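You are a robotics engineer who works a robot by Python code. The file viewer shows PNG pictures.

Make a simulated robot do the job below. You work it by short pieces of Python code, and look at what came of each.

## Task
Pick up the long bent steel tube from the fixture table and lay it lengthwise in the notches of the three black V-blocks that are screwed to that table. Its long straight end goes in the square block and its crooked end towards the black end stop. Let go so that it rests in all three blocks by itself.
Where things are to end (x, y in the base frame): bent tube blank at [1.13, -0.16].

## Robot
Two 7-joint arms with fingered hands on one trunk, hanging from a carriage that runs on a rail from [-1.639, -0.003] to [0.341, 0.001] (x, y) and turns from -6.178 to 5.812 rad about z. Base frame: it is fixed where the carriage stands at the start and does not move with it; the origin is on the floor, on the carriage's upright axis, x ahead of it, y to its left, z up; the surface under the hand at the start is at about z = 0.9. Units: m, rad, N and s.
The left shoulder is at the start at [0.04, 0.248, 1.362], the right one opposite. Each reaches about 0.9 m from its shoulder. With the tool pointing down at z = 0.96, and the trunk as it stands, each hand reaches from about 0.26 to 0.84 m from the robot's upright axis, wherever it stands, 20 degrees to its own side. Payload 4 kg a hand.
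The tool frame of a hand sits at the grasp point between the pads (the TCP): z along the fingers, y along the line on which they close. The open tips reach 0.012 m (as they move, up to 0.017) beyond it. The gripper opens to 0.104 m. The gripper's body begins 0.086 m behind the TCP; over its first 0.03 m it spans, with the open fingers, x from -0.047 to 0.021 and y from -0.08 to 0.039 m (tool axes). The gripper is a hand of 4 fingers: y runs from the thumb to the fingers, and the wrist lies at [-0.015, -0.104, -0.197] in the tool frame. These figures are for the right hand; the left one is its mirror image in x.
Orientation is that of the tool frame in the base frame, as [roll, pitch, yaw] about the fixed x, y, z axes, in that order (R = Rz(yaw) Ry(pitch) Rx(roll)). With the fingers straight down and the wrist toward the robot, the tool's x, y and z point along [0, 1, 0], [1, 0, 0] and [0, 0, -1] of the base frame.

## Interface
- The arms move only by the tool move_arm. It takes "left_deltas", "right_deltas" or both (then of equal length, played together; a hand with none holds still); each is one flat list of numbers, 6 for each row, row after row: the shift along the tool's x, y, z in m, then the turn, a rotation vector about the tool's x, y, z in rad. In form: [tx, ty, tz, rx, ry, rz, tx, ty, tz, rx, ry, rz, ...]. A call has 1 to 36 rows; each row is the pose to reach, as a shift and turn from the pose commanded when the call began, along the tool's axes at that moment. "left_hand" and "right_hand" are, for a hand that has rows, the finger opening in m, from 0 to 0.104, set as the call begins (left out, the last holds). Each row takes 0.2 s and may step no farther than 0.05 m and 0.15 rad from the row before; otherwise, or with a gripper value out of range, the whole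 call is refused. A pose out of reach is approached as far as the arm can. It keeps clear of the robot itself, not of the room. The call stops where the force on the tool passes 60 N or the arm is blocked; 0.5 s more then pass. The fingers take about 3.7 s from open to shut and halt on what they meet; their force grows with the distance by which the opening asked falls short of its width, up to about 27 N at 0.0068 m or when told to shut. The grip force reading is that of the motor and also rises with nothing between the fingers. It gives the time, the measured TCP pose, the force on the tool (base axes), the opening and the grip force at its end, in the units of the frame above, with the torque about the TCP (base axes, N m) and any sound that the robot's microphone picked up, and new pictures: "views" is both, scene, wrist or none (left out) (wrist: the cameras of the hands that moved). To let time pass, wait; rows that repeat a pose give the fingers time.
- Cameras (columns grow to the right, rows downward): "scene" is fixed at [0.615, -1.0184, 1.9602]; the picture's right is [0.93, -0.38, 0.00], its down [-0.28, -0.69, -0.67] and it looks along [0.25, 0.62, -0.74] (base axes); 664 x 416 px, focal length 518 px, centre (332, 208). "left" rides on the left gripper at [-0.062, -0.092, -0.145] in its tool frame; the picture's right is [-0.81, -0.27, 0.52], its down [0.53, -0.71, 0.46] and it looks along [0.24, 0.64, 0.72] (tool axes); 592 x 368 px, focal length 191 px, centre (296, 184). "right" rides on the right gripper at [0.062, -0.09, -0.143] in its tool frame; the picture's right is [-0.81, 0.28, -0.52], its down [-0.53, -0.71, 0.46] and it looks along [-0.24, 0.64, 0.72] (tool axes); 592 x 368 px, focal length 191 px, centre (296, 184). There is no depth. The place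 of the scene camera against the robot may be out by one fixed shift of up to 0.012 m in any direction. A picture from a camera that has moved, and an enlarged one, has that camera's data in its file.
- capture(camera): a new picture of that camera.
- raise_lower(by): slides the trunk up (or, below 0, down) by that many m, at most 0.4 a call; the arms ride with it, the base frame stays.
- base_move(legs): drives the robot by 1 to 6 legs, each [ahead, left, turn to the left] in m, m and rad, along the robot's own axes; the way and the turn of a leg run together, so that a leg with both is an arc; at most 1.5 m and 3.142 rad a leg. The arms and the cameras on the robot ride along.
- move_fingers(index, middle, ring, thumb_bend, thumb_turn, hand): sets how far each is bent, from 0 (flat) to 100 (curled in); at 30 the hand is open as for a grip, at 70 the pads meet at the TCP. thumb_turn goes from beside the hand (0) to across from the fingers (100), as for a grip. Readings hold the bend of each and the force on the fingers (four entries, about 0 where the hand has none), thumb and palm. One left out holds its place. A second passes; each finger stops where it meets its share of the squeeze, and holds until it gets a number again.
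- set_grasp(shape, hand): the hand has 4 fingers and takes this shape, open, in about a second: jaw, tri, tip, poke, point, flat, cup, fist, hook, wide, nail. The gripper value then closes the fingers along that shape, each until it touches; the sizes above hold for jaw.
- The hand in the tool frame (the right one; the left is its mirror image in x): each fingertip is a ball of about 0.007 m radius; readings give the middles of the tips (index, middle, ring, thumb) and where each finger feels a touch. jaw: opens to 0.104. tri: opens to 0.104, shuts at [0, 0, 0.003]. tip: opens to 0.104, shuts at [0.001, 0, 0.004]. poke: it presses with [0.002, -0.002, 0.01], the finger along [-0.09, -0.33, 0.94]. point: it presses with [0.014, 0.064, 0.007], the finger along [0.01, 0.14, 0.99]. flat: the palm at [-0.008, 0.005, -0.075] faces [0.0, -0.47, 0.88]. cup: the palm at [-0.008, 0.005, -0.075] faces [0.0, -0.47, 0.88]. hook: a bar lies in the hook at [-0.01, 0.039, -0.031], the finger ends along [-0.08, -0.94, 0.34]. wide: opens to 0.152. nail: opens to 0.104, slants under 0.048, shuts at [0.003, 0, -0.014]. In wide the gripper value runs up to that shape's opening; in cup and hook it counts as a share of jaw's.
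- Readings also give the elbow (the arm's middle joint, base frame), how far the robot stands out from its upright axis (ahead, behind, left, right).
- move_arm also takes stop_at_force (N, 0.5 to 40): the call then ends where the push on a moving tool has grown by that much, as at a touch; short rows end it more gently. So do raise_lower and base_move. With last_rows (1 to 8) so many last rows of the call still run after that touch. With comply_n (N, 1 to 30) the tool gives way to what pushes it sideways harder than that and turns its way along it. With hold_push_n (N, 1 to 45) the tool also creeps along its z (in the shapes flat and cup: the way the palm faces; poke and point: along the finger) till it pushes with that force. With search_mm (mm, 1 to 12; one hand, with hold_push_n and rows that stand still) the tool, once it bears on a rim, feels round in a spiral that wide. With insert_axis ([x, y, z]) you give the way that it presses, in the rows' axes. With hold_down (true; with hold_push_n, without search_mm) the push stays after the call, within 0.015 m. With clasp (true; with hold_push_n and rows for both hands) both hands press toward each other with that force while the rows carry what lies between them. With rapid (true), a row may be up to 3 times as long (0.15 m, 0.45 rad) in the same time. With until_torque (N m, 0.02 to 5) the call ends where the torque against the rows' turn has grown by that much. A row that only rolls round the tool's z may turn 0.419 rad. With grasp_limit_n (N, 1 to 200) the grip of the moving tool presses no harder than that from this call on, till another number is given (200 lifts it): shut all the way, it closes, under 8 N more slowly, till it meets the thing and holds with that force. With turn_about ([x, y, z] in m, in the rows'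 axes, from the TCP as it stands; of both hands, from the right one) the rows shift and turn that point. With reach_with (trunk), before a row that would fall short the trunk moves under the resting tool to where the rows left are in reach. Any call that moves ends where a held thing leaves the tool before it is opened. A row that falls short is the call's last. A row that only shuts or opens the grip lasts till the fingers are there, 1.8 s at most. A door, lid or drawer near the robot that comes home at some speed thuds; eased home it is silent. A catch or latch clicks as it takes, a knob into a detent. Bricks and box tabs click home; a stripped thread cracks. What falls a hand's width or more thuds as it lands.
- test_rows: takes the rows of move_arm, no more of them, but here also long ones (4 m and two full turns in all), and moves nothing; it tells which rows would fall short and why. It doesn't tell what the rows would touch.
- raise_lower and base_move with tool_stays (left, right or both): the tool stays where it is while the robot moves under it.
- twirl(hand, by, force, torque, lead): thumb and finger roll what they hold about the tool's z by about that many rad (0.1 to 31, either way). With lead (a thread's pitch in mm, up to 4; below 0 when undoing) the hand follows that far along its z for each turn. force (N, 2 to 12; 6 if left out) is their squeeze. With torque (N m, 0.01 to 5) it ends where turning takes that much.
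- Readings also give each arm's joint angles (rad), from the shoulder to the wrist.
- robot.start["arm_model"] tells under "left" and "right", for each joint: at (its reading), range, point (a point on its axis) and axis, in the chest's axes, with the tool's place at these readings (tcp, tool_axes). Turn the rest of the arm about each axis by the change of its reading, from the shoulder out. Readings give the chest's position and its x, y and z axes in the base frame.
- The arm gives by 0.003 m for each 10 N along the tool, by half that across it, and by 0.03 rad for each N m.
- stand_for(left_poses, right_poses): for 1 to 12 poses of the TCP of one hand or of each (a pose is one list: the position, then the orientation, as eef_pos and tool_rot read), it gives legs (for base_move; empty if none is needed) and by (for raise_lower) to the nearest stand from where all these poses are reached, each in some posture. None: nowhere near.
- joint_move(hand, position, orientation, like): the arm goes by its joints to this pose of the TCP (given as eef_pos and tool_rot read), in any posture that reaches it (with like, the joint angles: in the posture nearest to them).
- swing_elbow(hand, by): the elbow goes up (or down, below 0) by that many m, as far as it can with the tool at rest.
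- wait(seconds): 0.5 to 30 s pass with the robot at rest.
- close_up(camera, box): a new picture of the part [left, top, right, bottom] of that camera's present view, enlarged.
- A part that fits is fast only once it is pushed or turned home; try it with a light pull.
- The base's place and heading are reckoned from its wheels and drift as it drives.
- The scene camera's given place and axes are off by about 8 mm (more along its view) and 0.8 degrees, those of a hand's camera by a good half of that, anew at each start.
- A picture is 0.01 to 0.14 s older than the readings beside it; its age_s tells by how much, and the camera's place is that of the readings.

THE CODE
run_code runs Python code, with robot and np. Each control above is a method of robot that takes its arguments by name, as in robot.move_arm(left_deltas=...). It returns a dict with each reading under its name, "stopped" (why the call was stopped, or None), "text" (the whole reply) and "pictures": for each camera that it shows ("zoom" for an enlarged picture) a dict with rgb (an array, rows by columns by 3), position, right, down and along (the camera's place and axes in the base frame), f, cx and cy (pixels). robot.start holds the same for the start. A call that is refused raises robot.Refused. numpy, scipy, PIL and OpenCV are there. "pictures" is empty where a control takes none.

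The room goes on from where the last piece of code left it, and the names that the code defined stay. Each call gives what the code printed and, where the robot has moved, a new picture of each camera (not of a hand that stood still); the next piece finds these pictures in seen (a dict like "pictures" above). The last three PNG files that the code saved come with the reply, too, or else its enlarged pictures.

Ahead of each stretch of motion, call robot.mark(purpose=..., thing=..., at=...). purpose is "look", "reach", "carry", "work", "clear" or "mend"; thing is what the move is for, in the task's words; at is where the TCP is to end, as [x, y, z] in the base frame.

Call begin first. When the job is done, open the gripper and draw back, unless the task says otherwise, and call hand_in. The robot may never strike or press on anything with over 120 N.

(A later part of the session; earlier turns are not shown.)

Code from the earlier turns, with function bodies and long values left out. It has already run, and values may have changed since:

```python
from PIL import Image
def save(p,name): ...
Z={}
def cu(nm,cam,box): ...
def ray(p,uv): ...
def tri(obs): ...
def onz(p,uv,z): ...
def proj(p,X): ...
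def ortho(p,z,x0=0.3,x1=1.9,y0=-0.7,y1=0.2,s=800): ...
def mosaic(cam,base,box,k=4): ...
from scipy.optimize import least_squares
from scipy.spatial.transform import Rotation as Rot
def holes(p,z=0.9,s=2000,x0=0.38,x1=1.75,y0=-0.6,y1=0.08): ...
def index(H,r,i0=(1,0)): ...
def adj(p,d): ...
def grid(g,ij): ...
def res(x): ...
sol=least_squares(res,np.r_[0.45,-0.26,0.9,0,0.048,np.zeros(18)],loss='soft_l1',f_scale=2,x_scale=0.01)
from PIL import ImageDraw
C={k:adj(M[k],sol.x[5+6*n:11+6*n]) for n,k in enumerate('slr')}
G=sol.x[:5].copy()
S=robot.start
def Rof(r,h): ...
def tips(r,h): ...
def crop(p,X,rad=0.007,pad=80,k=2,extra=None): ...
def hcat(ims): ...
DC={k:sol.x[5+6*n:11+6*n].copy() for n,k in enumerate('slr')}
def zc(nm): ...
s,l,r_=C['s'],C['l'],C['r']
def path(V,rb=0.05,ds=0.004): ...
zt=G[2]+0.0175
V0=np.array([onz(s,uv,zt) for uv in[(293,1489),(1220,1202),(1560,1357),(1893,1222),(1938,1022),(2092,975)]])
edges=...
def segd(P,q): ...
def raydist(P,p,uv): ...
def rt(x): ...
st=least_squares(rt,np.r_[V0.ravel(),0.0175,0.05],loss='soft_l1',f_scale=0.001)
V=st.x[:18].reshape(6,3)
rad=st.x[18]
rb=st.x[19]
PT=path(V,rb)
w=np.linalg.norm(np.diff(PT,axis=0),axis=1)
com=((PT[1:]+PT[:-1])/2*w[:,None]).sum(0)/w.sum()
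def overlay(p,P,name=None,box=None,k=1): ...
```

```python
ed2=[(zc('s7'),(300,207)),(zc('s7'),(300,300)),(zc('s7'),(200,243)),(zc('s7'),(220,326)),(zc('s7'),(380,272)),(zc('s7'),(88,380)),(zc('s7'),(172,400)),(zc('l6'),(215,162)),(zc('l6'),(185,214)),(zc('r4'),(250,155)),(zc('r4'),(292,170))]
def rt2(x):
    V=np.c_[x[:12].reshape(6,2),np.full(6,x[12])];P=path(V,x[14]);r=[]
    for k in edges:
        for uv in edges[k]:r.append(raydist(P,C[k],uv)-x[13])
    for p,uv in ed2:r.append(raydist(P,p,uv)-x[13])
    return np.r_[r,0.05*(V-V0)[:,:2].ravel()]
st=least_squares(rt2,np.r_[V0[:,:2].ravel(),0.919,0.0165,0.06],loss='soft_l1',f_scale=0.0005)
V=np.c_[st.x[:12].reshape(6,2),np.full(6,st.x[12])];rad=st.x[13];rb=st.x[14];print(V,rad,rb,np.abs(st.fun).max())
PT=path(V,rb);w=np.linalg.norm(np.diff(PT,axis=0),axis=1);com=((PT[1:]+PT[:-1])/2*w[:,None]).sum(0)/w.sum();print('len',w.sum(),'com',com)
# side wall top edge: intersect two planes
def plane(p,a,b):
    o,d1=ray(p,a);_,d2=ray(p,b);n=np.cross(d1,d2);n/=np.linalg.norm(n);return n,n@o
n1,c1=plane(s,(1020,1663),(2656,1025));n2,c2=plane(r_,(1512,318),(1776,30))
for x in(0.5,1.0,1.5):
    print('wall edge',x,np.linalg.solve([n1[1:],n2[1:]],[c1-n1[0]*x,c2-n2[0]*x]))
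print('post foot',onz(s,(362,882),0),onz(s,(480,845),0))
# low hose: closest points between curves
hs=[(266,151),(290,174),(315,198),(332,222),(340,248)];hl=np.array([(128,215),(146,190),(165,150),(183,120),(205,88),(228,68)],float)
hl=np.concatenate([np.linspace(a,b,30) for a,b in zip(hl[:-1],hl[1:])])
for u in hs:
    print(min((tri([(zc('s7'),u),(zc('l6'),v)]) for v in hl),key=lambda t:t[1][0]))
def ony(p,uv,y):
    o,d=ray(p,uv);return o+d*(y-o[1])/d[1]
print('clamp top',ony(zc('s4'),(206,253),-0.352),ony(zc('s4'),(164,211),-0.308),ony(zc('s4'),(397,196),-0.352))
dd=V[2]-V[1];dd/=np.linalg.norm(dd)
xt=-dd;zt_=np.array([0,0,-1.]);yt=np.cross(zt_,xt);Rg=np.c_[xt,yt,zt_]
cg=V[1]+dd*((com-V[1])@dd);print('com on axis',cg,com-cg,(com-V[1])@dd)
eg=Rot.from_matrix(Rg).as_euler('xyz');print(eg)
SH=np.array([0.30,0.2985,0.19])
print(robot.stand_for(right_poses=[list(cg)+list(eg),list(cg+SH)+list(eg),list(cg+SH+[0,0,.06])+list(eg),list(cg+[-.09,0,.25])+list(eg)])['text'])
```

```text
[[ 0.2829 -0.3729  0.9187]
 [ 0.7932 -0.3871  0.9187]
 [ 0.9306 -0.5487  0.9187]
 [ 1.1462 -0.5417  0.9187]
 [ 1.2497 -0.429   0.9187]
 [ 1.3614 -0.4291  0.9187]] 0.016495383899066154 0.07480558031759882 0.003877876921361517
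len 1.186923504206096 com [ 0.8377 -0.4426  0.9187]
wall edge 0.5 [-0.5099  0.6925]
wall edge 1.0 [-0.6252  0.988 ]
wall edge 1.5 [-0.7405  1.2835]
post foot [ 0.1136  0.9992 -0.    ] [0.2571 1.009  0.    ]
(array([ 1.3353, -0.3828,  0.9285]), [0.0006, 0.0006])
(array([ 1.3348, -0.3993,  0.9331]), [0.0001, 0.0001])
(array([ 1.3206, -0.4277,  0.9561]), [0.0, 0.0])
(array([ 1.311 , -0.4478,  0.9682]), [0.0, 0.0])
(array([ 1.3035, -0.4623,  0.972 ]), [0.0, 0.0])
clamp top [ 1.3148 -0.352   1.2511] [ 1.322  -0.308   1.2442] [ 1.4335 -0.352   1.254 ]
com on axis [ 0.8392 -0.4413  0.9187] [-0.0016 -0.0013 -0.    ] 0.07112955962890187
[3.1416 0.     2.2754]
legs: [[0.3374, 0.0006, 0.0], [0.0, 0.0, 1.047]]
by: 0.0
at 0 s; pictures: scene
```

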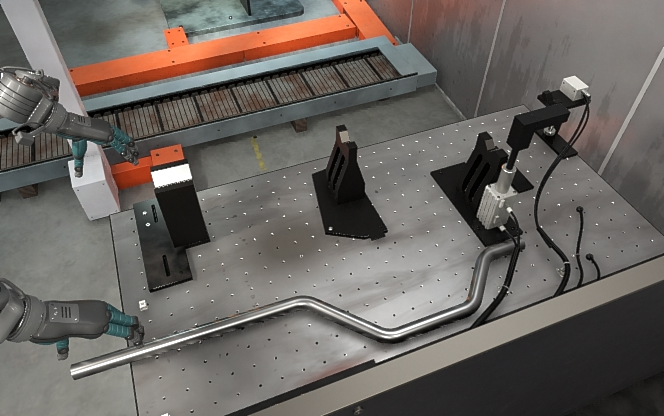

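```python
def onx(p,uv,x):
    o,d=ray(p,uv);return o+d*(x-o[0])/d[0]
print([onx(r_,(1512,318),x) for x in(1.5,1.75,2.0)],[onx(r_,(1776,30),x) for x in(1.5,1.75)])
print('plate edge',onz(r_,(1475,365),.93),onz(r_,(1468,480),.93),onz(r_,(1410,1240),.92),onz(r_,(1445,880),.92))
AM=robot.start['arm_model']
def fk(q,h='right'):
    m=AM[h];T=np.eye(4);pts=[]
    for a,p,ax,qq in zip(m['at'],m['point'],m['axis'],q):
        p=np.array(p);ax=np.array(ax)/np.linalg.norm(ax);pts.append(T[:3,:3]@p+T[:3,3])
        R=Rot.from_rotvec(ax*(qq-a)).as_matrix();A=np.eye(4);A[:3,:3]=R;A[:3,3]=p-R@p;T=T@A
    return T[:3,:3]@np.array(m['tcp'])+T[:3,3],T[:3,:3]@np.array(m['tool_axes']).T,np.array(pts)
Rz=lambda a:Rot.from_rotvec([0,0,a]).as_matrix()
rg=np.array(AM['right']['range'])
def ik(p,R,q0,c,th,zc_=1.3617):
    B=Rz(th);o=np.array([c,0,zc_]);pl=B.T@(p-o);Rl=B.T@R
    def f(q):
        a,b,_=fk(q);return np.r_[a-pl,0.3*Rot.from_matrix(b@Rl.T).as_rotvec(),0.003*(q-q0)]
    so=least_squares(f,np.clip(q0,rg[:,0]+.021,rg[:,1]-.021),bounds=(rg[:,0]+.02,rg[:,1]-.02))
    return so.x,np.linalg.norm(so.fun[:6]),fk(so.x)[2]@B.T+o
q00=np.array(S['right_joint angles'])
for c,th in[(0.337,1.047),(0.3,0.8),(0.3,0.6),(0.26,0.8),(0.335,0.7)]:
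    print(c,th);q=q00
    p0=Rz(th)@np.array(S['right_eef_pos'])+[c,0,0]
    for p in[cg+[0,0,.1],cg,cg+[-.09,0,0],cg+[-.09,0,.25],cg+[0,.2,.25],cg+SH+[0,0,.06],cg+SH]:
        for t in np.linspace(0,1,4)[1:]: q,e,pts=ik(p0+(p-p0)*t,Rg,q,c,th)
        p0=p;print('  ',p.round(2),q.round(2),round(e,4),'elbow',pts[3].round(2))
```

```text
[array([ 1.5   , -0.7492,  1.0511]), array([ 1.75  , -0.8144,  0.9948]), array([ 2.    , -0.8797,  0.9386])] [array([ 1.5   , -0.7365,  1.3907]), array([ 1.75  , -0.7991,  1.4055])]
plate edge [ 1.6729 -0.8049  0.93  ] [ 1.3021 -0.809   0.93  ] [ 0.4193 -0.8193  0.92  ] [ 0.6818 -0.8271  0.92  ]
0.337 1.047
   [ 0.84 -0.44  1.02] [ 0.64  2.32 -2.5   1.69  0.98  0.95  0.53] 0.0001 elbow [ 0.72 -0.34  1.51]
   [ 0.84 -0.44  0.92] [ 1.27  2.55 -2.55  1.52  0.27  0.64  0.89] 0.0006 elbow [ 0.61 -0.41  1.41]
   [ 0.75 -0.44  0.92] [ 1.05  2.55 -2.55  1.73  0.4   0.58  0.77] 0.058 elbow [ 0.62 -0.39  1.47]
   [ 0.75 -0.44  1.17] [ 0.24  2.55 -2.54  1.9   0.92  1.28  0.49] 0.0 elbow [ 0.7  -0.26  1.61]
   [ 0.84 -0.24  1.17] [-1.12  2.55 -1.74  2.4   1.68  1.81  0.48] 0.0004 elbow [0.86 0.   1.48]
   [ 1.14 -0.14  1.17] [ 0.17  2.34 -1.22  1.6   0.28  0.48  1.87] 0.0 elbow [ 0.78 -0.24  1.57]
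   [ 1.14 -0.14  1.11] [ 0.21  2.21 -1.25  1.59  0.28  0.38  1.8 ] 0.0 elbow [ 0.8  -0.25  1.53]
0.3 0.8
   [ 0.84 -0.44  1.02] [ 0.92  2.39 -2.03  1.75  0.11  0.55  1.22] 0.0 elbow [ 0.55 -0.44  1.48]
   [ 0.84 -0.44  0.92] [ 1.23  2.24 -2.32  1.58  0.14  0.49  1.09] 0.0 elbow [ 0.57 -0.46  1.4 ]
   [ 0.75 -0.44  0.92] [ 1.24  2.45 -2.4   1.75  0.09  0.47  0.96] 0.0 elbow [ 0.51 -0.47  1.42]
   [ 0.75 -0.44  1.17] [-0.15  2.55 -1.99  2.01  1.08  1.23  0.54] 0.0001 elbow [ 0.67 -0.27  1.61]
   [ 0.84 -0.24  1.17] [ 1.66  2.55 -1.56  2.31 -1.48  1.07  2.97] 0.0222 elbow [ 0.48 -0.47  1.34]
   [ 1.14 -0.14  1.17] [ 1.16  1.64 -1.18  1.34 -1.39  0.93  2.89] 0.0 elbow [ 0.75 -0.36  1.37]
   [ 1.14 -0.14  1.11] [ 1.09  1.62 -1.27  1.32 -1.32  0.77  2.85] 0.0 elbow [ 0.75 -0.36  1.36]
0.3 0.6
   [ 0.84 -0.44  1.02] [ 0.63  2.18 -1.68  1.79  0.22  0.47  1.22] 0.0 elbow [ 0.55 -0.47  1.49]
   [ 0.84 -0.44  0.92] [ 0.88  1.95 -1.99  1.61  0.35  0.42  1.  ] 0.0 elbow [ 0.58 -0.49  1.41]
   [ 0.75 -0.44  0.92] [ 1.01  2.15 -2.19  1.81  0.38  0.38  0.8 ] 0.0 elbow [ 0.52 -0.5   1.43]
   [ 0.75 -0.44  1.17] [-1.13  2.55 -1.6   2.02  1.6   1.85  0.44] 0.0203 elbow [ 0.78 -0.23  1.47]
   [ 0.84 -0.24  1.17] [ 1.02  2.33 -1.27  2.32 -1.27  0.59  2.98] 0.0003 elbow [ 0.48 -0.49  1.48]
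   [ 1.14 -0.14  1.17] [-0.8   2.09  0.32  1.17 -0.7   0.65  2.65] 0.0002 elbow [ 0.75 -0.33  1.46]
   [ 1.14 -0.14  1.11] [-0.96  2.08  0.39  1.16 -0.66  0.55  2.59] 0.0 elbow [ 0.76 -0.32  1.43]
0.26 0.8
   [ 0.84 -0.44  1.02] [ 0.87  2.29 -1.97  1.65  0.18  0.57  1.24] 0.0 elbow [ 0.55 -0.44  1.48]
   [ 0.84 -0.44  0.92] [ 1.18  2.12 -2.29  1.47  0.24  0.52  1.09] 0.0 elbow [ 0.57 -0.45  1.4 ]
   [ 0.75 -0.44  0.92] [ 1.2   2.33 -2.36  1.68  0.21  0.48  0.95] 0.0 elbow [ 0.5  -0.46  1.42]
   [ 0.75 -0.44  1.17] [-0.11  2.55 -1.9   1.94  1.05  1.16  0.66] 0.0002 elbow [ 0.63 -0.27  1.61]
   [ 0.84 -0.24  1.17] [ 1.86  2.52 -1.63  2.24 -1.56  1.16  2.94] 0.0 elbow [ 0.46 -0.46  1.29]
   [ 1.14 -0.14  1.17] [ 2.03  1.49 -2.07  1.1  -1.3   0.94  2.76] 0.0001 elbow [ 0.73 -0.33  1.37]
   [ 1.14 -0.14  1.11] [ 1.91  1.47 -2.14  1.08 -1.17  0.79  2.69] 0.0 elbow [ 0.74 -0.32  1.37]
0.335 0.7
   [ 0.84 -0.44  1.02] [ 0.85  2.36 -1.95  1.85  0.13  0.5   1.19] 0.0 elbow [ 0.56 -0.46  1.49]
   [ 0.84 -0.44  0.92] [ 1.16  2.19 -2.26  1.68  0.16  0.43  1.04] 0.0 elbow [ 0.58 -0.48  1.41]
   [ 0.75 -0.44  0.92] [ 1.19  2.4  -2.37  1.84  0.12  0.42  0.91] 0.0 elbow [ 0.51 -0.48  1.42]
   [ 0.75 -0.44  1.17] [-0.45  2.55 -1.87  2.11  1.22  1.39  0.41] 0.0002 elbow [ 0.74 -0.26  1.59]
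   [ 0.84 -0.24  1.17] [ 1.59  2.55 -1.56  2.43 -1.46  0.97  2.98] 0.0073 elbow [ 0.47 -0.48  1.36]
   [ 1.14 -0.14  1.17] [ 0.74  1.56 -0.72  1.44 -1.48  0.95  2.98] 0.0021 elbow [ 0.76 -0.39  1.36]
   [ 1.14 -0.14  1.11] [ 0.68  1.54 -0.81  1.44 -1.47  0.8   2.98] 0.0 elbow [ 0.76 -0.39  1.35]
at 0 s; pictures: none, as the robot has not moved
```

```python
def rows(p0,R0,poses):
    out=[]
    for p,R in poses: out+=list(R0.T@(np.asarray(p)-p0))+list(Rot.from_matrix(R0.T@R).as_rotvec())
    return [float(v) for v in out]
zc0=1.17
way=[(cg+[0,0,.1],0),(cg,0),(cg+[-.085,0,.005],0),([.754,-.43,1.1],0),([.77,-.32,zc0],.12),([.92,-.25,zc0],.12),([1.03,-.17,zc0],.08),([1.141,-.143,zc0],0),([1.141,-.143,1.105],0),([1.12,-.16,1.2],0)]
pR=np.array(S['right_eef_pos']);RR=Rof(S,'right')
for c,th,dz in[(0.28,0.55,0),(0.28,0.7,0),(0.26,0.85,0),(0.24,1.0,0),(0.31,0.7,0),(0.28,0.7,.08),(0.28,0.85,.08),(0.33,0.5,.08)]:
    B=Rz(th);o=np.array([c,0,dz])
    t=robot.test_rows(right_deltas=rows(pR,RR,[(B.T@(np.array(p)-o),B.T@Rz(a)@Rg) for p,a in way]))
    print(c,th,dz,t['text'])
print(t.keys())
```

```text
0.28 0.55 0 every row is in reach
right fingertips at the last pose, as now bent (base frame): [[0.69, -0.56, 1.197], [0.693, -0.577, 1.196], [0.696, -0.594, 1.2], [0.575, -0.585, 1.198]]
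0.28 0.7 0 right hand would fall short: row 5, 6, 7, 8 (row 5: joint 2 at its end (1 is at the shoulder); short by 0.093 m and 0.087 rad; another posture of the arm reaches the last pose; with reach_with the robot looks for a place from which the rows are in reach)
right fingertips at the last pose, as now bent (base frame): [[0.598, -0.657, 1.197], [0.599, -0.674, 1.196], [0.6, -0.691, 1.2], [0.481, -0.664, 1.198]]
0.26 0.85 0 right hand would fall short: row 5, 6, 7, 8, 9, 10 (row 5: joint 1, 2 at its end (1 is at the shoulder); short by 0.019 m and 0.017 rad; another posture of the arm reaches the last pose; with reach_with the robot looks for a place from which the rows are in reach)
right fingertips at the last pose, as now bent (base frame): [[0.507, -0.754, 1.197], [0.505, -0.771, 1.196], [0.503, -0.788, 1.2], [0.39, -0.744, 1.198]]
0.24 1.0 0 right hand would fall short: row 6, 7, 8 (row 6: joint 1, 2 at its end (1 is at the shoulder); short by 0.022 m and 0.0 rad; another posture of the arm reaches the last pose; with reach_with the robot looks for a place from which the rows are in reach)
right fingertips at the last pose, as now bent (base frame): [[0.399, -0.838, 1.197], [0.395, -0.855, 1.196], [0.391, -0.871, 1.2], [0.286, -0.81, 1.198]]
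0.31 0.7 0 right hand would fall short: row 5, 6, 7, 8, 9, 10 (row 5: joint 2 at its end (1 is at the shoulder); short by 0.086 m and 0.07 rad; another posture of the arm reaches the last pose; with reach_with the robot looks for a place from which the rows are in reach)
right fingertips at the last pose, as now bent (base frame): [[0.575, -0.638, 1.197], [0.577, -0.655, 1.196], [0.577, -0.672, 1.2], [0.459, -0.645, 1.198]]
0.28 0.7 0.08 every row is in reach
right fingertips at the last pose, as now bent (base frame): [[0.598, -0.657, 1.117], [0.6, -0.674, 1.116], [0.6, -0.691, 1.12], [0.482, -0.664, 1.118]]
0.28 0.85 0.08 every row is in reach
right fingertips at the last pose, as now bent (base frame): [[0.494, -0.739, 1.117], [0.492, -0.756, 1.116], [0.49, -0.773, 1.12], [0.377, -0.729, 1.118]]
0.33 0.5 0.08 every row is in reach
right fingertips at the last pose, as now bent (base frame): [[0.673, -0.501, 1.117], [0.677, -0.518, 1.116], [0.681, -0.535, 1.12], [0.56, -0.531, 1.118]]
dict_keys(['stopped', 'text', 'every row is in reach', 'right fingertips at the last pose, as now bent (base frame)', 'pictures'])
at 0 s; pictures: scene
```

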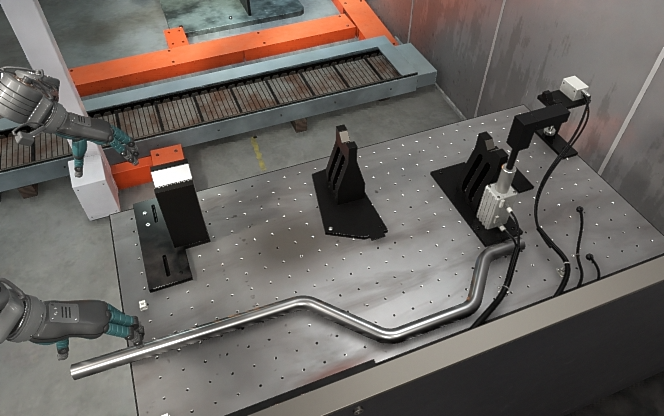

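```python
way2=[(cg+[0,0,.1],0),(cg+[0,0,-.01],0),(cg+[-.095,0,.005],0),([.745,-.43,1.1],0),([.76,-.31,1.19],.12),([.92,-.24,1.19],.12),([1.03,-.16,1.19],.08),([1.155,-.143,1.19],0),([1.155,-.143,1.095],0),([1.12,-.16,1.22],0)]
import time
t0=time.time()
for dz in(0.06,0.11,0.16):
  for c in(0.27,0.31):
    for th in(0.5,0.65,0.8):
        B=Rz(th);o=np.array([c,0,dz])
        t=robot.test_rows(right_deltas=rows(pR,RR,[(B.T@(np.array(p)-o),B.T@Rz(a)@Rg) for p,a in way2]))
        print(dz,c,th,t['text'].split('\n')[0][:130])
print(time.time()-t0)
```

```text
0.06 0.27 0.5 right hand would fall short: row 8, 9, 10 (row 8: joint 1, 2 at its end (1 is at the shoulder); short by 0.013 m and 0.0 rad; anot
0.06 0.27 0.65 right hand would fall short: row 5, 9 (row 5: joint 2 at its end (1 is at the shoulder); short by 0.035 m and 0.035 rad; another p
0.06 0.27 0.8 right hand would fall short: row 5, 6, 7, 8 (row 5: joint 2 at its end (1 is at the shoulder); short by 0.03 m and 0.017 rad; anot
0.06 0.31 0.5 right hand would fall short: row 9 (row 9: joint 1, 2 at its end (1 is at the shoulder); short by 0.034 m and 0.0 rad; another pos
0.06 0.31 0.65 right hand would fall short: row 5, 6 (row 5: joint 2 at its end (1 is at the shoulder); short by 0.064 m and 0.052 rad; another p
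0.06 0.31 0.8 right hand would fall short: row 5, 6, 7, 8, 9, 10 (row 5: joint 2 at its end (1 is at the shoulder); short by 0.023 m and 0.017 r
0.11 0.27 0.5 right hand would fall short: row 8, 9, 10 (row 8: joint 1, 2 at its end (1 is at the shoulder); short by 0.036 m and 0.017 rad; an
0.11 0.27 0.65 every row is in reach
0.11 0.27 0.8 right hand would fall short: row 9 (row 9: joint 1 at its end (1 is at the shoulder); short by 0.021 m and 0.0 rad; another postur
0.11 0.31 0.5 right hand would fall short: row 9, 10 (row 9: joint 1 at its end (1 is at the shoulder); short by 0.085 m and 0.0 rad; another po
0.11 0.31 0.65 right hand would fall short: row 9 (row 9: joint 1 at its end (1 is at the shoulder); short by 0.021 m and 0.0 rad; another postur
0.11 0.31 0.8 right hand would fall short: row 3 (row 3: joint 2, 3 at its end (1 is at the shoulder); short by 0.011 m and 0.0 rad; another pos
0.16 0.27 0.5 right hand would fall short: row 8, 9, 10 (row 8: joint 1 at its end (1 is at the shoulder); short by 0.067 m and 0.052 rad; anoth
0.16 0.27 0.65 every row is in reach
0.16 0.27 0.8 right hand would fall short: row 3, 9, 10 (row 3: joint 2, 3 at its end (1 is at the shoulder); short by 0.022 m and 0.0 rad; anot
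0.16 0.31 0.5 right hand would fall short: row 8, 9, 10 (row 8: joint 1 at its end (1 is at the shoulder); short by 0.028 m and 0.017 rad; anoth
0.16 0.31 0.65 right hand would fall short: row 9, 10 (row 9: joint 1 at its end (1 is at the shoulder); short by 0.073 m and 0.0 rad; another po
0.16 0.31 0.8 right hand would fall short: row 3, 4, 9 (row 3: joint 2, 3 at its end (1 is at the shoulder); short by 0.069 m and 0.0 rad; anoth
8.734963417053223
at 0 s; pictures: scene
```

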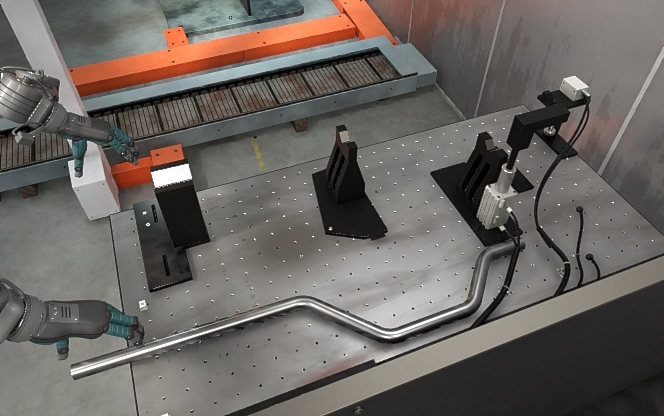

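```python
def ik_sw(p,R,sw,c,th,zc_,branch):
    B=Rz(th);o=np.array([c,0,zc_]);pl=B.T@(np.asarray(p)-o);Rl=B.T@R
    def swv(pts):
        a=pts[5]-pts[1];a/=np.linalg.norm(a);up=np.array([0,0,1.])-a*a[2];up/=np.linalg.norm(up);rt=np.cross(a,up);e=pts[3]-pts[1]
        return np.arctan2(e@up,e@rt)
    def f(q):
        a,b,pts=fk(q);return np.r_[a-pl,0.3*Rot.from_matrix(b@Rl.T).as_rotvec(),0.2*(swv(pts)-sw)]
    q0=np.array([1.3,1.6,-1.8,1.6,1.5,-0.8,0]) if branch<0 else np.array([1.0,2.0,-1.8,1.6,-.5,0.6,2])
    lo=np.array([-2,-1,-4,0.03,-5,-2.5 if branch<0 else 0,-5]);hi=np.array([4,3.1,4,3,5,0 if branch<0 else 2.5,5])
    so=least_squares(f,q0,bounds=(lo,hi),max_nfev=40)
    return so.x,np.linalg.norm(so.fun),fk(so.x)[2]@B.T+o
for sw in(-0.9,-0.6,-0.3,0.0):
    print('swivel',sw)
    for p,a in way[:9]:
        q,e,pts=ik_sw(p,Rz(a)@Rg,sw,0.28,0.62,1.3617+0.11,-1)
        print('  ',np.round(p,2),q.round(2),round(e,3),'margin',np.minimum(q-rg[:,0],rg[:,1]-q).min().round(2),'elbow',pts[3].round(2))
```

```text
swivel -0.9
   [ 0.84 -0.44  1.02] [ 2.69  2.75 -2.01  1.54  1.16 -1.38 -1.13] 0.0 margin -0.18 elbow [ 0.45 -0.37  1.21]
   [ 0.84 -0.44  0.92] [ 2.77  2.75 -2.11  1.25  1.16 -1.21 -1.34] 0.0 margin -0.18 elbow [ 0.47 -0.35  1.2 ]
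   [ 0.75 -0.44  0.92] [ 2.68  2.97 -1.97  1.49  1.13 -1.31 -1.39] 0.0 margin -0.4 elbow [ 0.4  -0.32  1.18]
   [ 0.75 -0.43  1.1 ] [ 2.57  2.93 -1.81  1.93  1.22 -1.58 -1.02] 0.0 margin -0.36 elbow [ 0.38 -0.35  1.21]
   [ 0.77 -0.32  1.17] [ 2.56  2.86 -1.94  2.22  1.24 -1.64 -0.74] 0.0 margin -0.3 elbow [ 0.4  -0.37  1.21]
   [ 0.92 -0.25  1.17] [ 2.85  2.5  -2.33  1.89  1.1  -1.49 -0.55] 0.0 margin 0.07 elbow [ 0.54 -0.38  1.23]
   [ 1.03 -0.17  1.17] [ 0.13  0.8   0.38  1.55  0.99 -1.37 -0.44] 0.0 margin 0.64 elbow [ 0.64 -0.34  1.26]
   [ 1.14 -0.14  1.17] [ 0.67  0.83 -0.05  0.99  0.98 -1.2  -0.51] 0.0 margin 0.8 elbow [ 0.73 -0.28  1.32]
   [ 1.14 -0.14  1.1 ] [ 0.64  0.78 -0.06  0.87  0.99 -1.08 -0.6 ] 0.0 margin 0.84 elbow [ 0.72 -0.27  1.3 ]
swivel -0.6
   [ 0.84 -0.44  1.02] [ 2.48  2.64 -2.13  1.54  1.36 -1.19 -1.07] 0.0 margin -0.08 elbow [ 0.43 -0.41  1.25]
   [ 0.84 -0.44  0.92] [ 2.61  2.64 -2.27  1.25  1.38 -1.05 -1.28] 0.0 margin -0.08 elbow [ 0.46 -0.39  1.23]
   [ 0.75 -0.44  0.92] [ 2.49  2.87 -2.14  1.49  1.34 -1.12 -1.32] 0.0 margin -0.31 elbow [ 0.38 -0.37  1.22]
   [ 0.75 -0.43  1.1 ] [ 2.32  2.86 -1.91  1.93  1.4  -1.36 -0.96] 0.0 margin -0.29 elbow [ 0.35 -0.4   1.26]
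   [ 0.77 -0.32  1.17] [ 2.29  2.76 -1.97  2.22  1.39 -1.39 -0.68] 0.0 margin -0.19 elbow [ 0.37 -0.42  1.27]
   [ 0.92 -0.25  1.17] [ 2.6   2.33 -2.33  1.89  1.27 -1.28 -0.46] 0.0 margin 0.24 elbow [ 0.53 -0.43  1.28]
   [ 1.03 -0.17  1.17] [ 0.02  1.    0.26  1.55  1.19 -1.19 -0.34] 0.0 margin 0.82 elbow [ 0.65 -0.39  1.3 ]
   [ 1.14 -0.14  1.17] [ 0.72  0.98 -0.35  0.99  1.22 -1.08 -0.44] 0.0 margin 0.93 elbow [ 0.73 -0.31  1.35]
   [ 1.14 -0.14  1.1 ] [ 0.68  0.91 -0.36  0.87  1.23 -0.97 -0.53] 0.0 margin 0.84 elbow [ 0.73 -0.29  1.33]
swivel -0.3
   [ 0.84 -0.44  1.02] [ 2.27  2.52 -2.23  1.54  1.58 -0.99 -1.04] 0.0 margin 0.05 elbow [ 0.43 -0.45  1.3 ]
   [ 0.84 -0.44  0.92] [ 2.45  2.51 -2.43  1.25  1.62 -0.88 -1.27] 0.0 margin 0.05 elbow [ 0.46 -0.43  1.26]
   [ 0.75 -0.44  0.92] [ 2.31  2.75 -2.29  1.49  1.55 -0.93 -1.29] 0.0 margin -0.18 elbow [ 0.38 -0.41  1.26]
   [ 0.75 -0.43  1.1 ] [ 2.07  2.76 -1.99  1.93  1.58 -1.12 -0.94] 0.0 margin -0.2 elbow [ 0.34 -0.44  1.32]
   [ 0.77 -0.32  1.17] [ 2.01  2.65 -1.96  2.22  1.54 -1.13 -0.65] 0.0 margin -0.09 elbow [ 0.36 -0.46  1.35]
   [ 0.92 -0.25  1.17] [ 2.3   2.16 -2.25  1.89  1.44 -1.05 -0.41] 0.0 margin 0.32 elbow [ 0.53 -0.47  1.35]
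   [ 1.03 -0.17  1.17] [-0.08  1.22  0.14  1.55  1.38 -0.99 -0.28] 0.0 margin 0.96 elbow [ 0.65 -0.41  1.36]
   [ 1.14 -0.14  1.17] [ 0.87  1.1  -0.75  0.99  1.47 -0.95 -0.4 ] 0.0 margin 0.95 elbow [ 0.73 -0.33  1.38]
   [ 1.14 -0.14  1.1 ] [ 0.8   1.02 -0.73  0.87  1.49 -0.85 -0.5 ] 0.0 margin 0.84 elbow [ 0.73 -0.31  1.36]
swivel 0.0
   [ 0.84 -0.44  1.02] [ 2.05  2.38 -2.3   1.54  1.82 -0.79 -1.08] 0.0 margin 0.19 elbow [ 0.45 -0.48  1.35]
   [ 0.84 -0.44  0.92] [ 2.31  2.37 -2.58  1.25  1.9  -0.71 -1.31] 0.0 margin -0.01 elbow [ 0.48 -0.46  1.3 ]
   [ 0.75 -0.44  0.92] [ 2.14  2.6  -2.43  1.49  1.8  -0.73 -1.32] 0.0 margin -0.03 elbow [ 0.39 -0.45  1.31]
   [ 0.75 -0.43  1.1 ] [ 1.81  2.65 -2.04  1.93  1.78 -0.88 -0.97] 0.0 margin -0.09 elbow [ 0.35 -0.48  1.39]
   [ 0.77 -0.32  1.17] [ 1.71  2.55 -1.92  2.22  1.7  -0.87 -0.66] 0.0 margin 0.01 elbow [ 0.37 -0.49  1.43]
   [ 0.92 -0.25  1.17] [ 1.87  2.02 -2.04  1.89  1.62 -0.81 -0.4 ] 0.0 margin 0.53 elbow [ 0.55 -0.49  1.42]
   [ 1.03 -0.17  1.17] [ 3.01  1.71 -3.15  1.55  1.59 -0.79 -0.25] 0.0 margin -0.59 elbow [ 0.66 -0.43  1.42]
   [ 1.14 -0.14  1.17] [ 1.18  1.18 -1.29  0.99  1.74 -0.81 -0.41] 0.0 margin 0.95 elbow [ 0.74 -0.33  1.42]
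   [ 1.14 -0.14  1.1 ] [ 1.02  1.1  -1.19  0.87  1.77 -0.73 -0.51] 0.0 margin 0.84 elbow [ 0.74 -0.31  1.39]
at 0 s; pictures: none, as the robot has not moved
```

```python
AX=np.array(AM['right']['axis']);AX/=np.linalg.norm(AX,axis=1)[:,None];PP=np.array(AM['right']['point']);AT=np.array(AM['right']['at'])
KK=[np.array([[0,-a[2],a[1]],[a[2],0,-a[0]],[-a[1],a[0],0]]) for a in AX];K2=[k@k for k in KK];TCP0=np.array(AM['right']['tcp']);TA0=np.array(AM['right']['tool_axes']).T
def fk(q,h='right'):
    R=np.eye(3);t=np.zeros(3);pts=[]
    for i in range(7):
        pts.append(R@PP[i]+t);a=q[i]-AT[i];r=np.eye(3)+np.sin(a)*KK[i]+(1-np.cos(a))*K2[i]
        t=t+R@(PP[i]-r@PP[i]);R=R@r
    return R@TCP0+t,R@TA0,np.array(pts)
def ikm(p,R,q0,c,th,zc_):
    B=Rz(th);o=np.array([c,0,zc_]);pl=B.T@(np.asarray(p)-o);Rl=B.T@R
    def f(q):
        a,b,_=fk(q);m=np.minimum(q-rg[:,0],rg[:,1]-q)
        return np.r_[a-pl,0.2*(b-Rl).ravel(),0.002*(q-q0),0.01*np.maximum(0,0.6-m),0.01*max(0,0.7+q[5])]
    so=least_squares(f,q0,max_nfev=60)
    return so.x,np.linalg.norm(so.fun[:12]),fk(so.x)[2]@B.T+o
for c,th,dz in[(0.33,0.3,.08),(0.31,0.4,.08),(0.29,0.45,.08),(0.29,0.45,.13),(0.27,0.55,.1),(0.29,.45,0)]:
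    q=np.array([1.6,2.0,-2.0,1.5,1.7,-0.8,-1.0]);Q=[];E=[];es=[]
    for p,a in way[:9]:
        q,e,pts=ikm(p,Rz(a)@Rg,q,c,th,1.3617+dz);Q.append(q);E.append(pts[3]);es.append(e)
    Q=np.array(Q);print(c,th,dz,'err',round(max(es),4),'margin',np.minimum(Q-rg[:,0],rg[:,1]-Q).min(0).round(2))
    if (c,th)==(0.31,0.4):print(np.c_[Q,E].round(2))
```

```text
0.33 0.3 0.08 err 0.0002 margin [0.51 0.78 0.49 0.21 0.58 0.55 1.88]
0.31 0.4 0.08 err 0.0004 margin [ 0.46  0.26 -0.14  0.23  0.57  1.17  1.85]
[[ 1.5   1.91 -2.16  1.66  2.29 -0.46 -1.16  0.49 -0.54  1.43]
 [ 2.5   2.3  -2.71  1.42  1.63 -0.79 -1.09  0.45 -0.48  1.26]
 [ 2.1   2.31 -2.6   1.65  1.81 -0.61 -1.15  0.39 -0.51  1.31]
 [ 1.45  2.29 -1.94  2.04  1.99 -0.62 -0.92  0.37 -0.53  1.45]
 [ 1.35  2.21 -1.68  2.28  1.81 -0.68 -0.54  0.4  -0.53  1.48]
 [ 1.39  1.68 -1.61  1.91  1.69 -0.73 -0.28  0.57 -0.52  1.44]
 [ 1.43  1.28 -1.6   1.53  1.64 -0.77 -0.18  0.67 -0.44  1.42]
 [ 1.42  0.89 -1.53  0.93  1.76 -0.84 -0.37  0.74 -0.34  1.41]
 [ 1.31  0.84 -1.52  0.83  1.81 -0.74 -0.45  0.74 -0.33  1.38]]
0.29 0.45 0.08 err 0.0003 margin [ 0.48  0.25 -0.1   0.27  0.57  1.16  1.83]
0.29 0.45 0.13 err 0.0005 margin [ 0.27  0.08 -0.11  0.32  0.55  1.13  1.75]
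0.27 0.55 0.1 err 0.0003 margin [ 0.49  0.15 -0.02  0.32  0.58  1.2   1.73]
0.29 0.45 0 err 0.0003 margin [1.34 0.19 0.27 0.24 0.51 0.99 1.73]
at 0 s; pictures: none, as the robot has not moved
```

```python
robot.mark(purpose='reach',thing='long bent steel tube',at=[float(v) for v in cg])
r=robot.base_move(legs=[[0.305,0.0,0.42]])
print(r['text'])
```

```text
time_s: 2.3
left_eef_pos: [0.7385, 0.1283, 1.1765]
left_tool_rot: [-3.141, 0.0, 1.987]
left_force: [0.2, -0.9, 0.4]
left_wrist_torque: [-0.01, 0.04, -0.01]
left_gripper_width: 0.1038
left_grip_force: 0.0
left_shape: jaw
left_bend: [30.0, 30.0, 30.0, 30.0, 97.0]
left_finger forces: [0.0, 0.1, 0.1, 0.0, 0.0, 0.0]
left_fingertips: [[-0.0058, 0.0584, 0.0036], [0.0108, 0.059, 0.0042], [0.0274, 0.0595, 0.0003], [-0.0005, -0.0591, 0.0022]]
left_joint angles: [0.986, 0.108, -1.058, 1.958, 0.386, -2.009, 1.196]
left_elbow: [0.4867, 0.3614, 1.1922]
right_eef_pos: [0.8666, -0.2865, 1.1697]
right_tool_rot: [3.14, -0.002, 1.988]
right_force: [-0.4, -0.5, -0.7]
right_wrist_torque: [-0.01, 0.07, 0.01]
right_gripper_width: 0.1038
right_grip_force: 0.0
right_shape: jaw
right_bend: [30.0, 30.0, 30.0, 30.0, 97.0]
right_finger forces: [0.0, 0.1, 0.0, 0.0, 0.0, 0.0]
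right_fingertips: [[0.0054, 0.0576, 0.0027], [-0.0105, 0.0589, 0.0038], [-0.0284, 0.0588, 0.0011], [-0.0004, -0.0587, 0.0015]]
right_joint angles: [0.0, 2.559, -0.688, 2.185, 0.356, 0.124, 1.918]
right_elbow: [0.5377, -0.3795, 1.6218]
trunk travel left (down, up): [-0.484, 0.279]
robot x, y, heading: [0.3031, -0.0, 0.416]
stands out: [0.532, 0.094, 0.332, 0.557]
chest position: [0.2984, 0.001, 1.362]
chest axes: [[0.9146, 0.4044, 0.0002], [-0.4044, 0.9146, -0.0001], [-0.0002, 0.0, 1.0]]
at 2 s; pictures: scene, right, left
```

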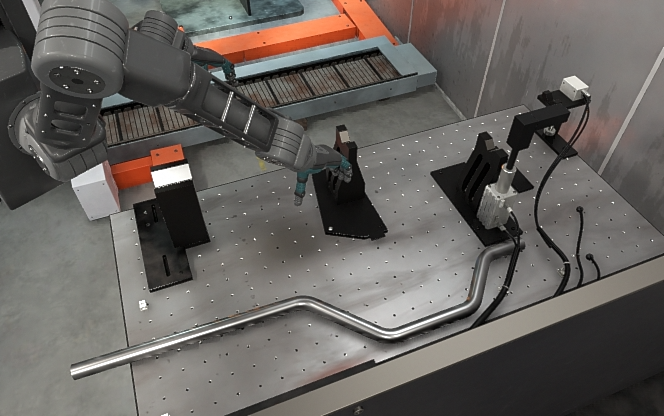

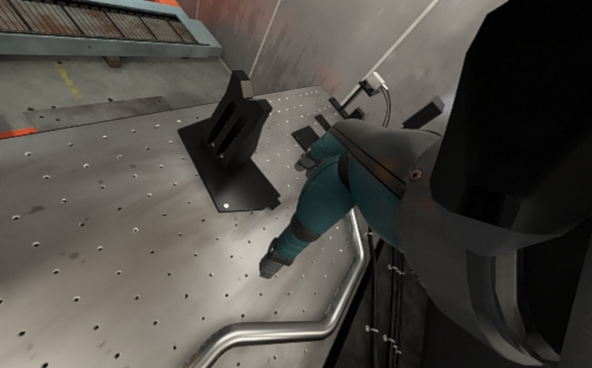

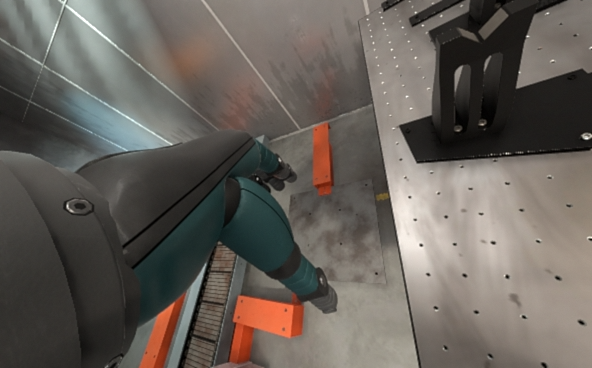

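```python
R1=r
# camera mount in tool frame, from the calibration
def mount(Cc,S,h):
    R=Rof(S,h);return R.T@(Cc['position']-np.array(S[h+'_eef_pos'])),R.T@np.array([Cc['right'],Cc['down'],Cc['along']]).T
MT={'right':mount(C['r'],S,'right'),'left':mount(C['l'],S,'left')}
def hcam(p,r,h,off=np.zeros(3)):
    q=dict(p);R=Rof(r,h);q['position']=np.array(r[h+'_eef_pos'])+R@MT[h][0]+off;q['right'],q['down'],q['along']=(R@MT[h][1]).T;return q
def reloc(p,z=None):
    d=np.zeros(6)
    for it,tol in enumerate((0.018,0.005)):
        q=adj(p,d);H=holes(q,G[2]);ij=np.round((H[:,:2]-G[:2])/G[4]);X=grid(G,ij);m=np.linalg.norm(X-H,axis=1)<tol
        uv=proj(q,H[m]);X=X[m]
        so=least_squares(lambda d:(proj(adj(p,d),X)-uv).ravel(),d,loss='soft_l1',x_scale=0.01);d=so.x
    print('holes',m.sum(),'rms',np.std(so.fun).round(2),'d',d)
    return adj(p,d),d
def truetool(q,h='right'):
    R=np.array([q['right'],q['down'],q['along']]).T@MT[h][1].T
    return q['position']-R@MT[h][0],R
MR1=mosaic('right',seen['right'],[0,0,444,368]);q1,d=reloc(hcam(MR1,r,'right'))
pt,Rt=truetool(q1);print('true-reported',pt-r['right_eef_pos'],Rot.from_matrix(Rt@Rof(r,'right').T).as_rotvec())
ML1=mosaic('left',seen['left'],[296,0,592,368]);ql1,d=reloc(hcam(ML1,r,'left'))
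pt,Rt=truetool(ql1,'left');print('left true-reported',pt-r['left_eef_pos'])
cu('s8','scene',[0,60,240,230]);z=zc('s8')
for zz in(1.0,1.05,1.1,1.15,1.2):
    print(zz,[ (Rz(.416).T@(onz(s,np.array(u)*4,zz)-[.2984,.001,0])).round(3) for u in[(12,210),(58,183),(0,197)]])
z9=adj(robot.close_up(camera='scene',box=[270,145,380,214])['pictures']['zoom'],DC['s'])
crop(z9,tips(r,'right')).save('a.png');save(MR1,'b.png')
```

```text
holes 108 rms 0.72 d [-0.0018 -0.0021  0.001  -0.0003  0.0023 -0.0015]
true-reported [-0.0022 -0.0024  0.0007] [-0.0003  0.0023 -0.0015]
holes 77 rms 0.7 d [ 0.0008 -0.0037 -0.0009  0.0011  0.0007  0.0003]
left true-reported [ 0.0007 -0.0035 -0.0008]
s8 {'f': 1267.4, 'cx': 812.4, 'cy': 362.2} (416, 664, 3)
1.0 [array([-0.068,  0.111,  1.   ]), array([0.055, 0.121, 1.   ]), array([-0.071,  0.177,  1.   ])]
1.05 [array([-0.071,  0.05 ,  1.05 ]), array([0.046, 0.059, 1.05 ]), array([-0.073,  0.112,  1.05 ])]
1.1 [array([-0.074, -0.011,  1.1  ]), array([ 0.037, -0.003,  1.1  ]), array([-0.076,  0.048,  1.1  ])]
1.15 [array([-0.077, -0.072,  1.15 ]), array([ 0.027, -0.065,  1.15 ]), array([-0.079, -0.017,  1.15 ])]
1.2 [array([-0.079, -0.134,  1.2  ]), array([ 0.018, -0.126,  1.2  ]), array([-0.082, -0.082,  1.2  ])]
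at 2 s; pictures: s8.png, a.png, b.png
```

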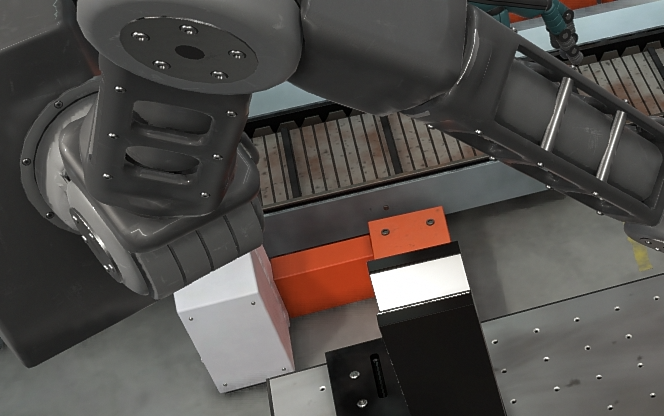

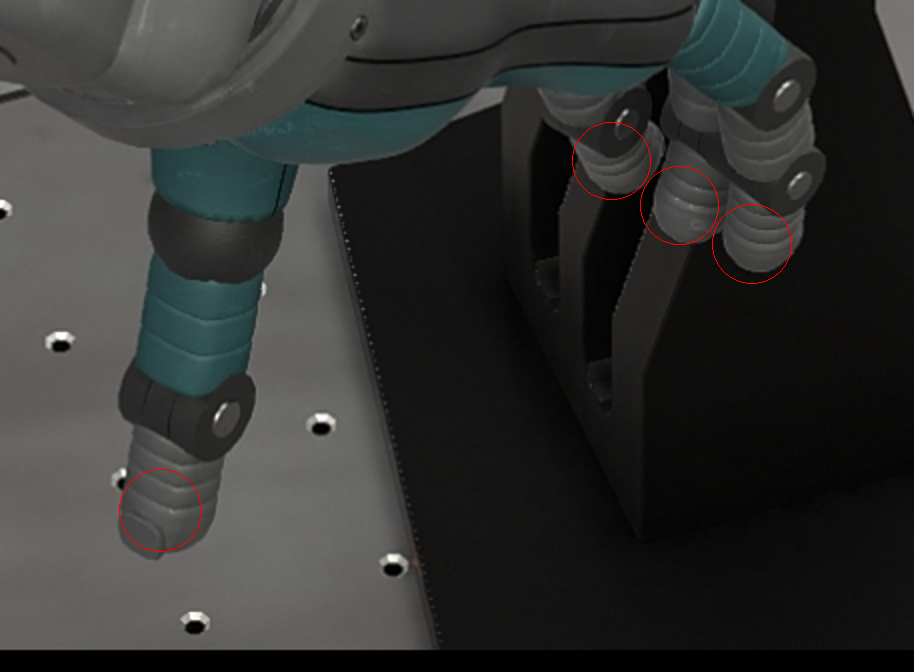

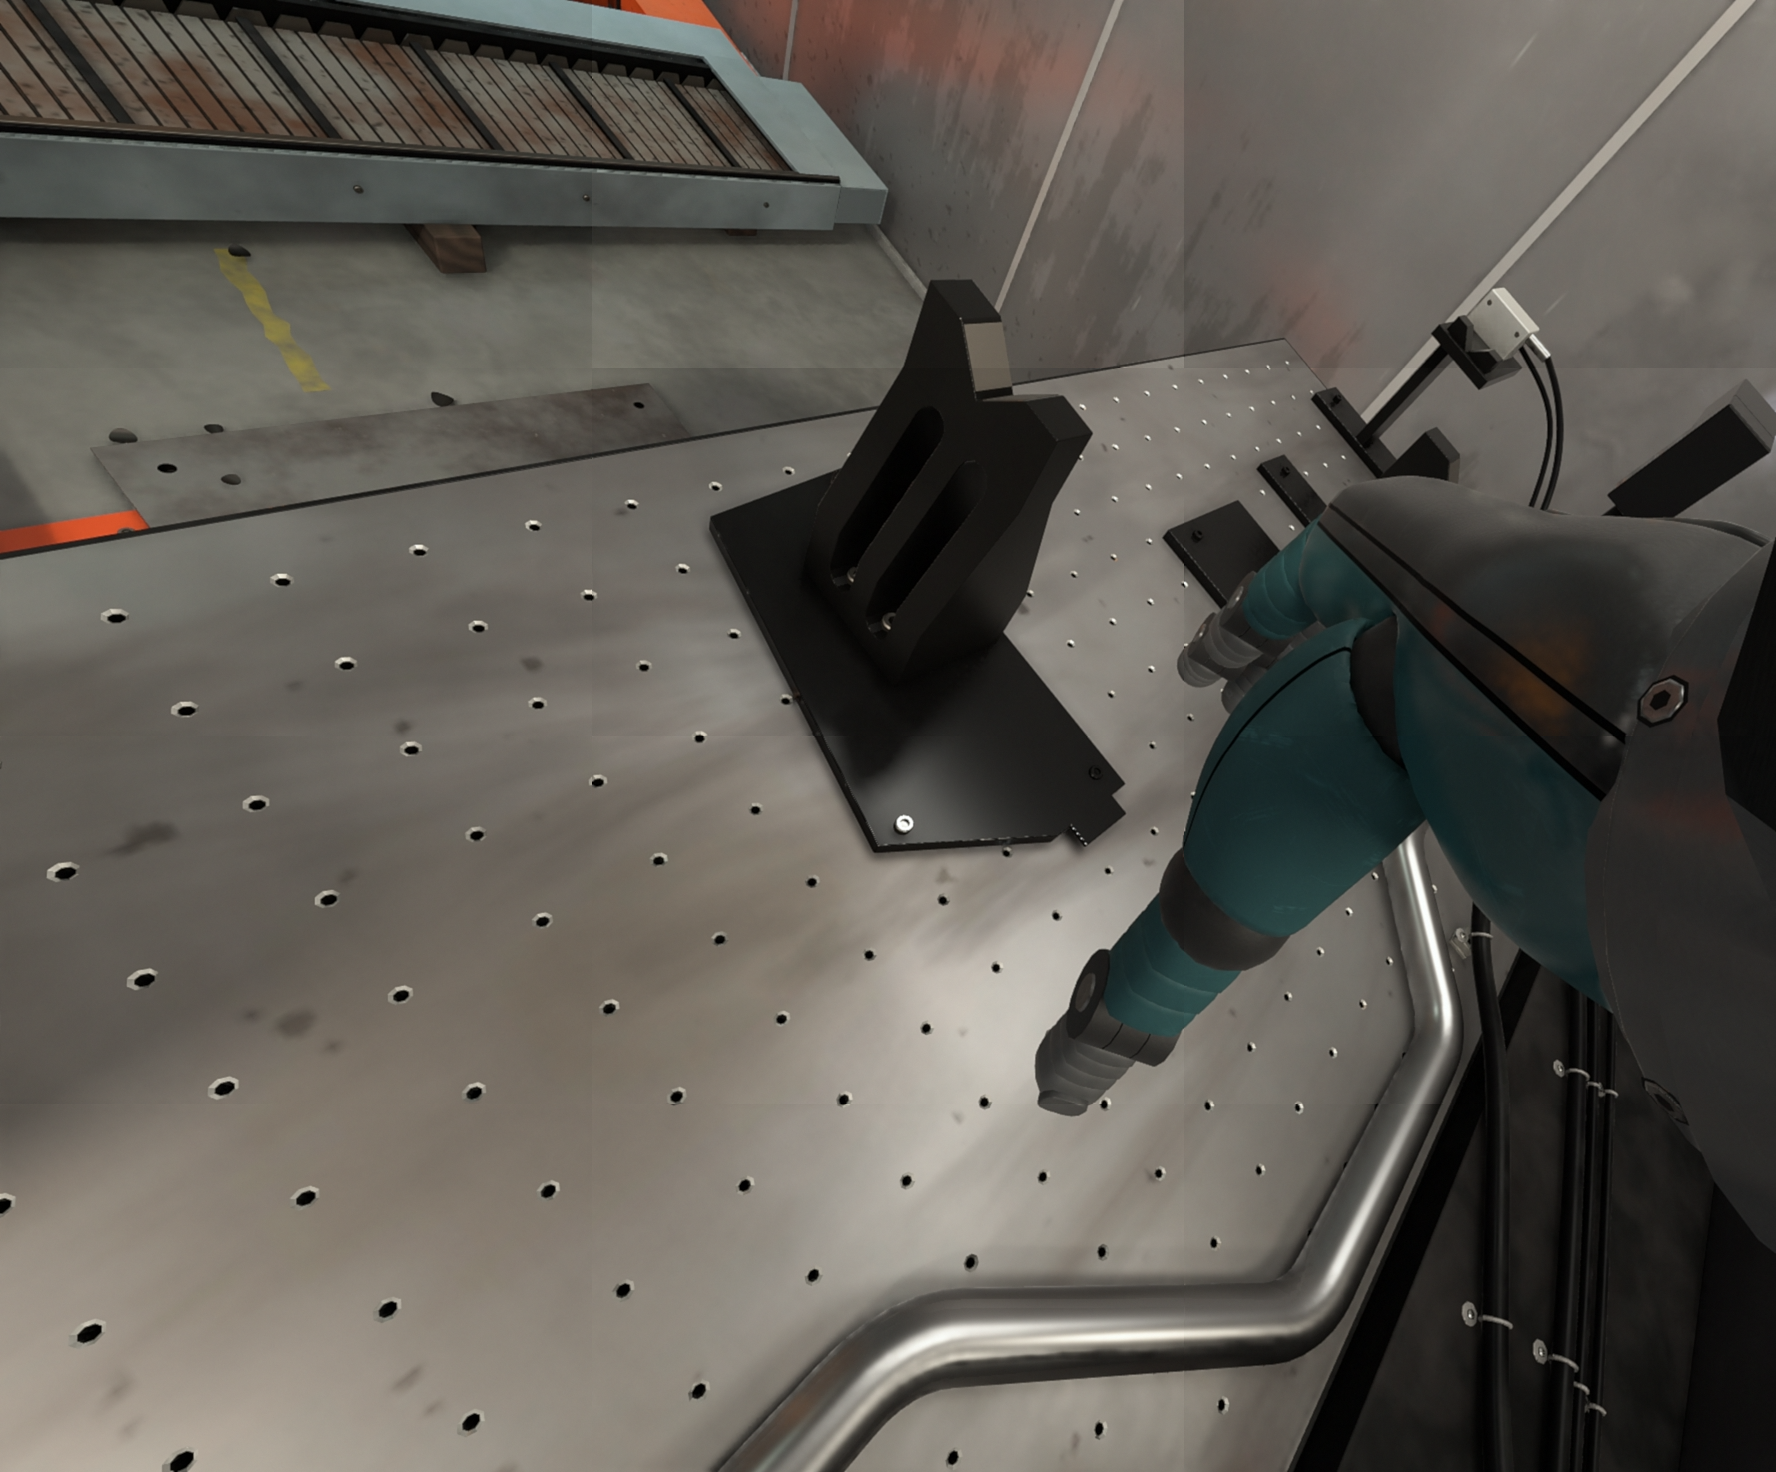

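```python
OFF=np.array([-0.001,-0.0025,0.0005])   # calibrated world minus reported
cst,tst=0.2984,0.416
pg=cg+0.0045*xt; pg[2]=G[2]+0.0205
ppre=pg+[0,0,0.085]-OFF
qn=np.array(R1['right_joint angles'])
q=np.array([1.2,1.9,-1.8,1.6,2.0,-0.7,-1.0])
for p,a in [(ppre,0)]+way[1:9]:
    q,e,pts=ikm(p,Rz(a)@Rg,q,cst,tst,1.362)
    if p is ppre:qpre=q.copy()
    print(np.round(p,2),q.round(2),round(e,4),np.minimum(q-rg[:,0],rg[:,1]-q).min().round(2),pts[3].round(2))
for t in np.linspace(0,1,9):
    a,b,pts=fk(qn+(qpre-qn)*t);B=Rz(tst);o=np.array([cst,0,1.362]);print((B@a+o).round(3),(B@b)[:,2].round(2),(B@pts[3]+o).round(2))
```

```text
[ 0.84 -0.44  1.01] [ 1.51  2.03 -1.97  1.77  2.06 -0.63 -0.91] 0.0001 0.54 [ 0.45 -0.54  1.36]
[ 0.84 -0.44  0.92] [ 1.58  1.87 -2.27  1.59  2.38 -0.44 -1.24] 0.0004 0.29 [ 0.5  -0.53  1.34]
[ 0.75 -0.44  0.92] [ 1.48  2.1  -2.22  1.82  2.28 -0.41 -1.26] 0.0002 0.34 [ 0.42 -0.54  1.36]
[ 0.75 -0.43  1.1 ] [ 1.2   2.35 -1.63  2.09  2.2  -0.67 -0.93] 0.0002 0.21 [ 0.36 -0.52  1.44]
[ 0.77 -0.32  1.17] [ 1.4   2.26 -1.46  2.28  1.93 -0.89 -0.49] 0.0003 0.23 [ 0.38 -0.53  1.4 ]
[ 0.92 -0.25  1.17] [ 1.41  1.71 -1.41  1.9   1.75 -0.93 -0.26] 0.0 0.61 [ 0.55 -0.51  1.37]
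[ 1.03 -0.17  1.17] [ 1.46  1.29 -1.42  1.52  1.64 -0.98 -0.17] 0.0 1.0 [ 0.67 -0.44  1.35]
[ 1.14 -0.14  1.17] [ 1.5   0.9  -1.4   0.9   1.67 -1.01 -0.35] 0.0 0.86 [ 0.74 -0.33  1.35]
[ 1.14 -0.14  1.1 ] [ 1.39  0.88 -1.41  0.87  1.7  -0.9  -0.39] 0.0 0.84 [ 0.74 -0.33  1.33]
[ 0.867 -0.287  1.17 ] [ 0. -0. -1.] [ 0.54 -0.38  1.62]
[ 0.897 -0.361  1.2  ] [ 0.18 -0.06 -0.98] [ 0.5  -0.42  1.61]
[ 0.902 -0.435  1.208] [ 0.26 -0.14 -0.95] [ 0.47 -0.45  1.58]
[ 0.89  -0.496  1.192] [ 0.25 -0.21 -0.94] [ 0.44 -0.48  1.55]
[ 0.869 -0.532  1.156] [ 0.18 -0.24 -0.95] [ 0.43 -0.5   1.51]
[ 0.85  -0.541  1.109] [ 0.1  -0.22 -0.97] [ 0.42 -0.52  1.47]
[ 0.837 -0.523  1.063] [ 0.02 -0.16 -0.99] [ 0.42 -0.53  1.42]
[ 0.832 -0.485  1.027] [-0.01 -0.09 -1.  ] [ 0.43 -0.54  1.39]
[ 0.837 -0.435  1.006] [-0.  0. -1.] [ 0.45 -0.54  1.36]
at 2 s; pictures: none, as the robot has not moved
```

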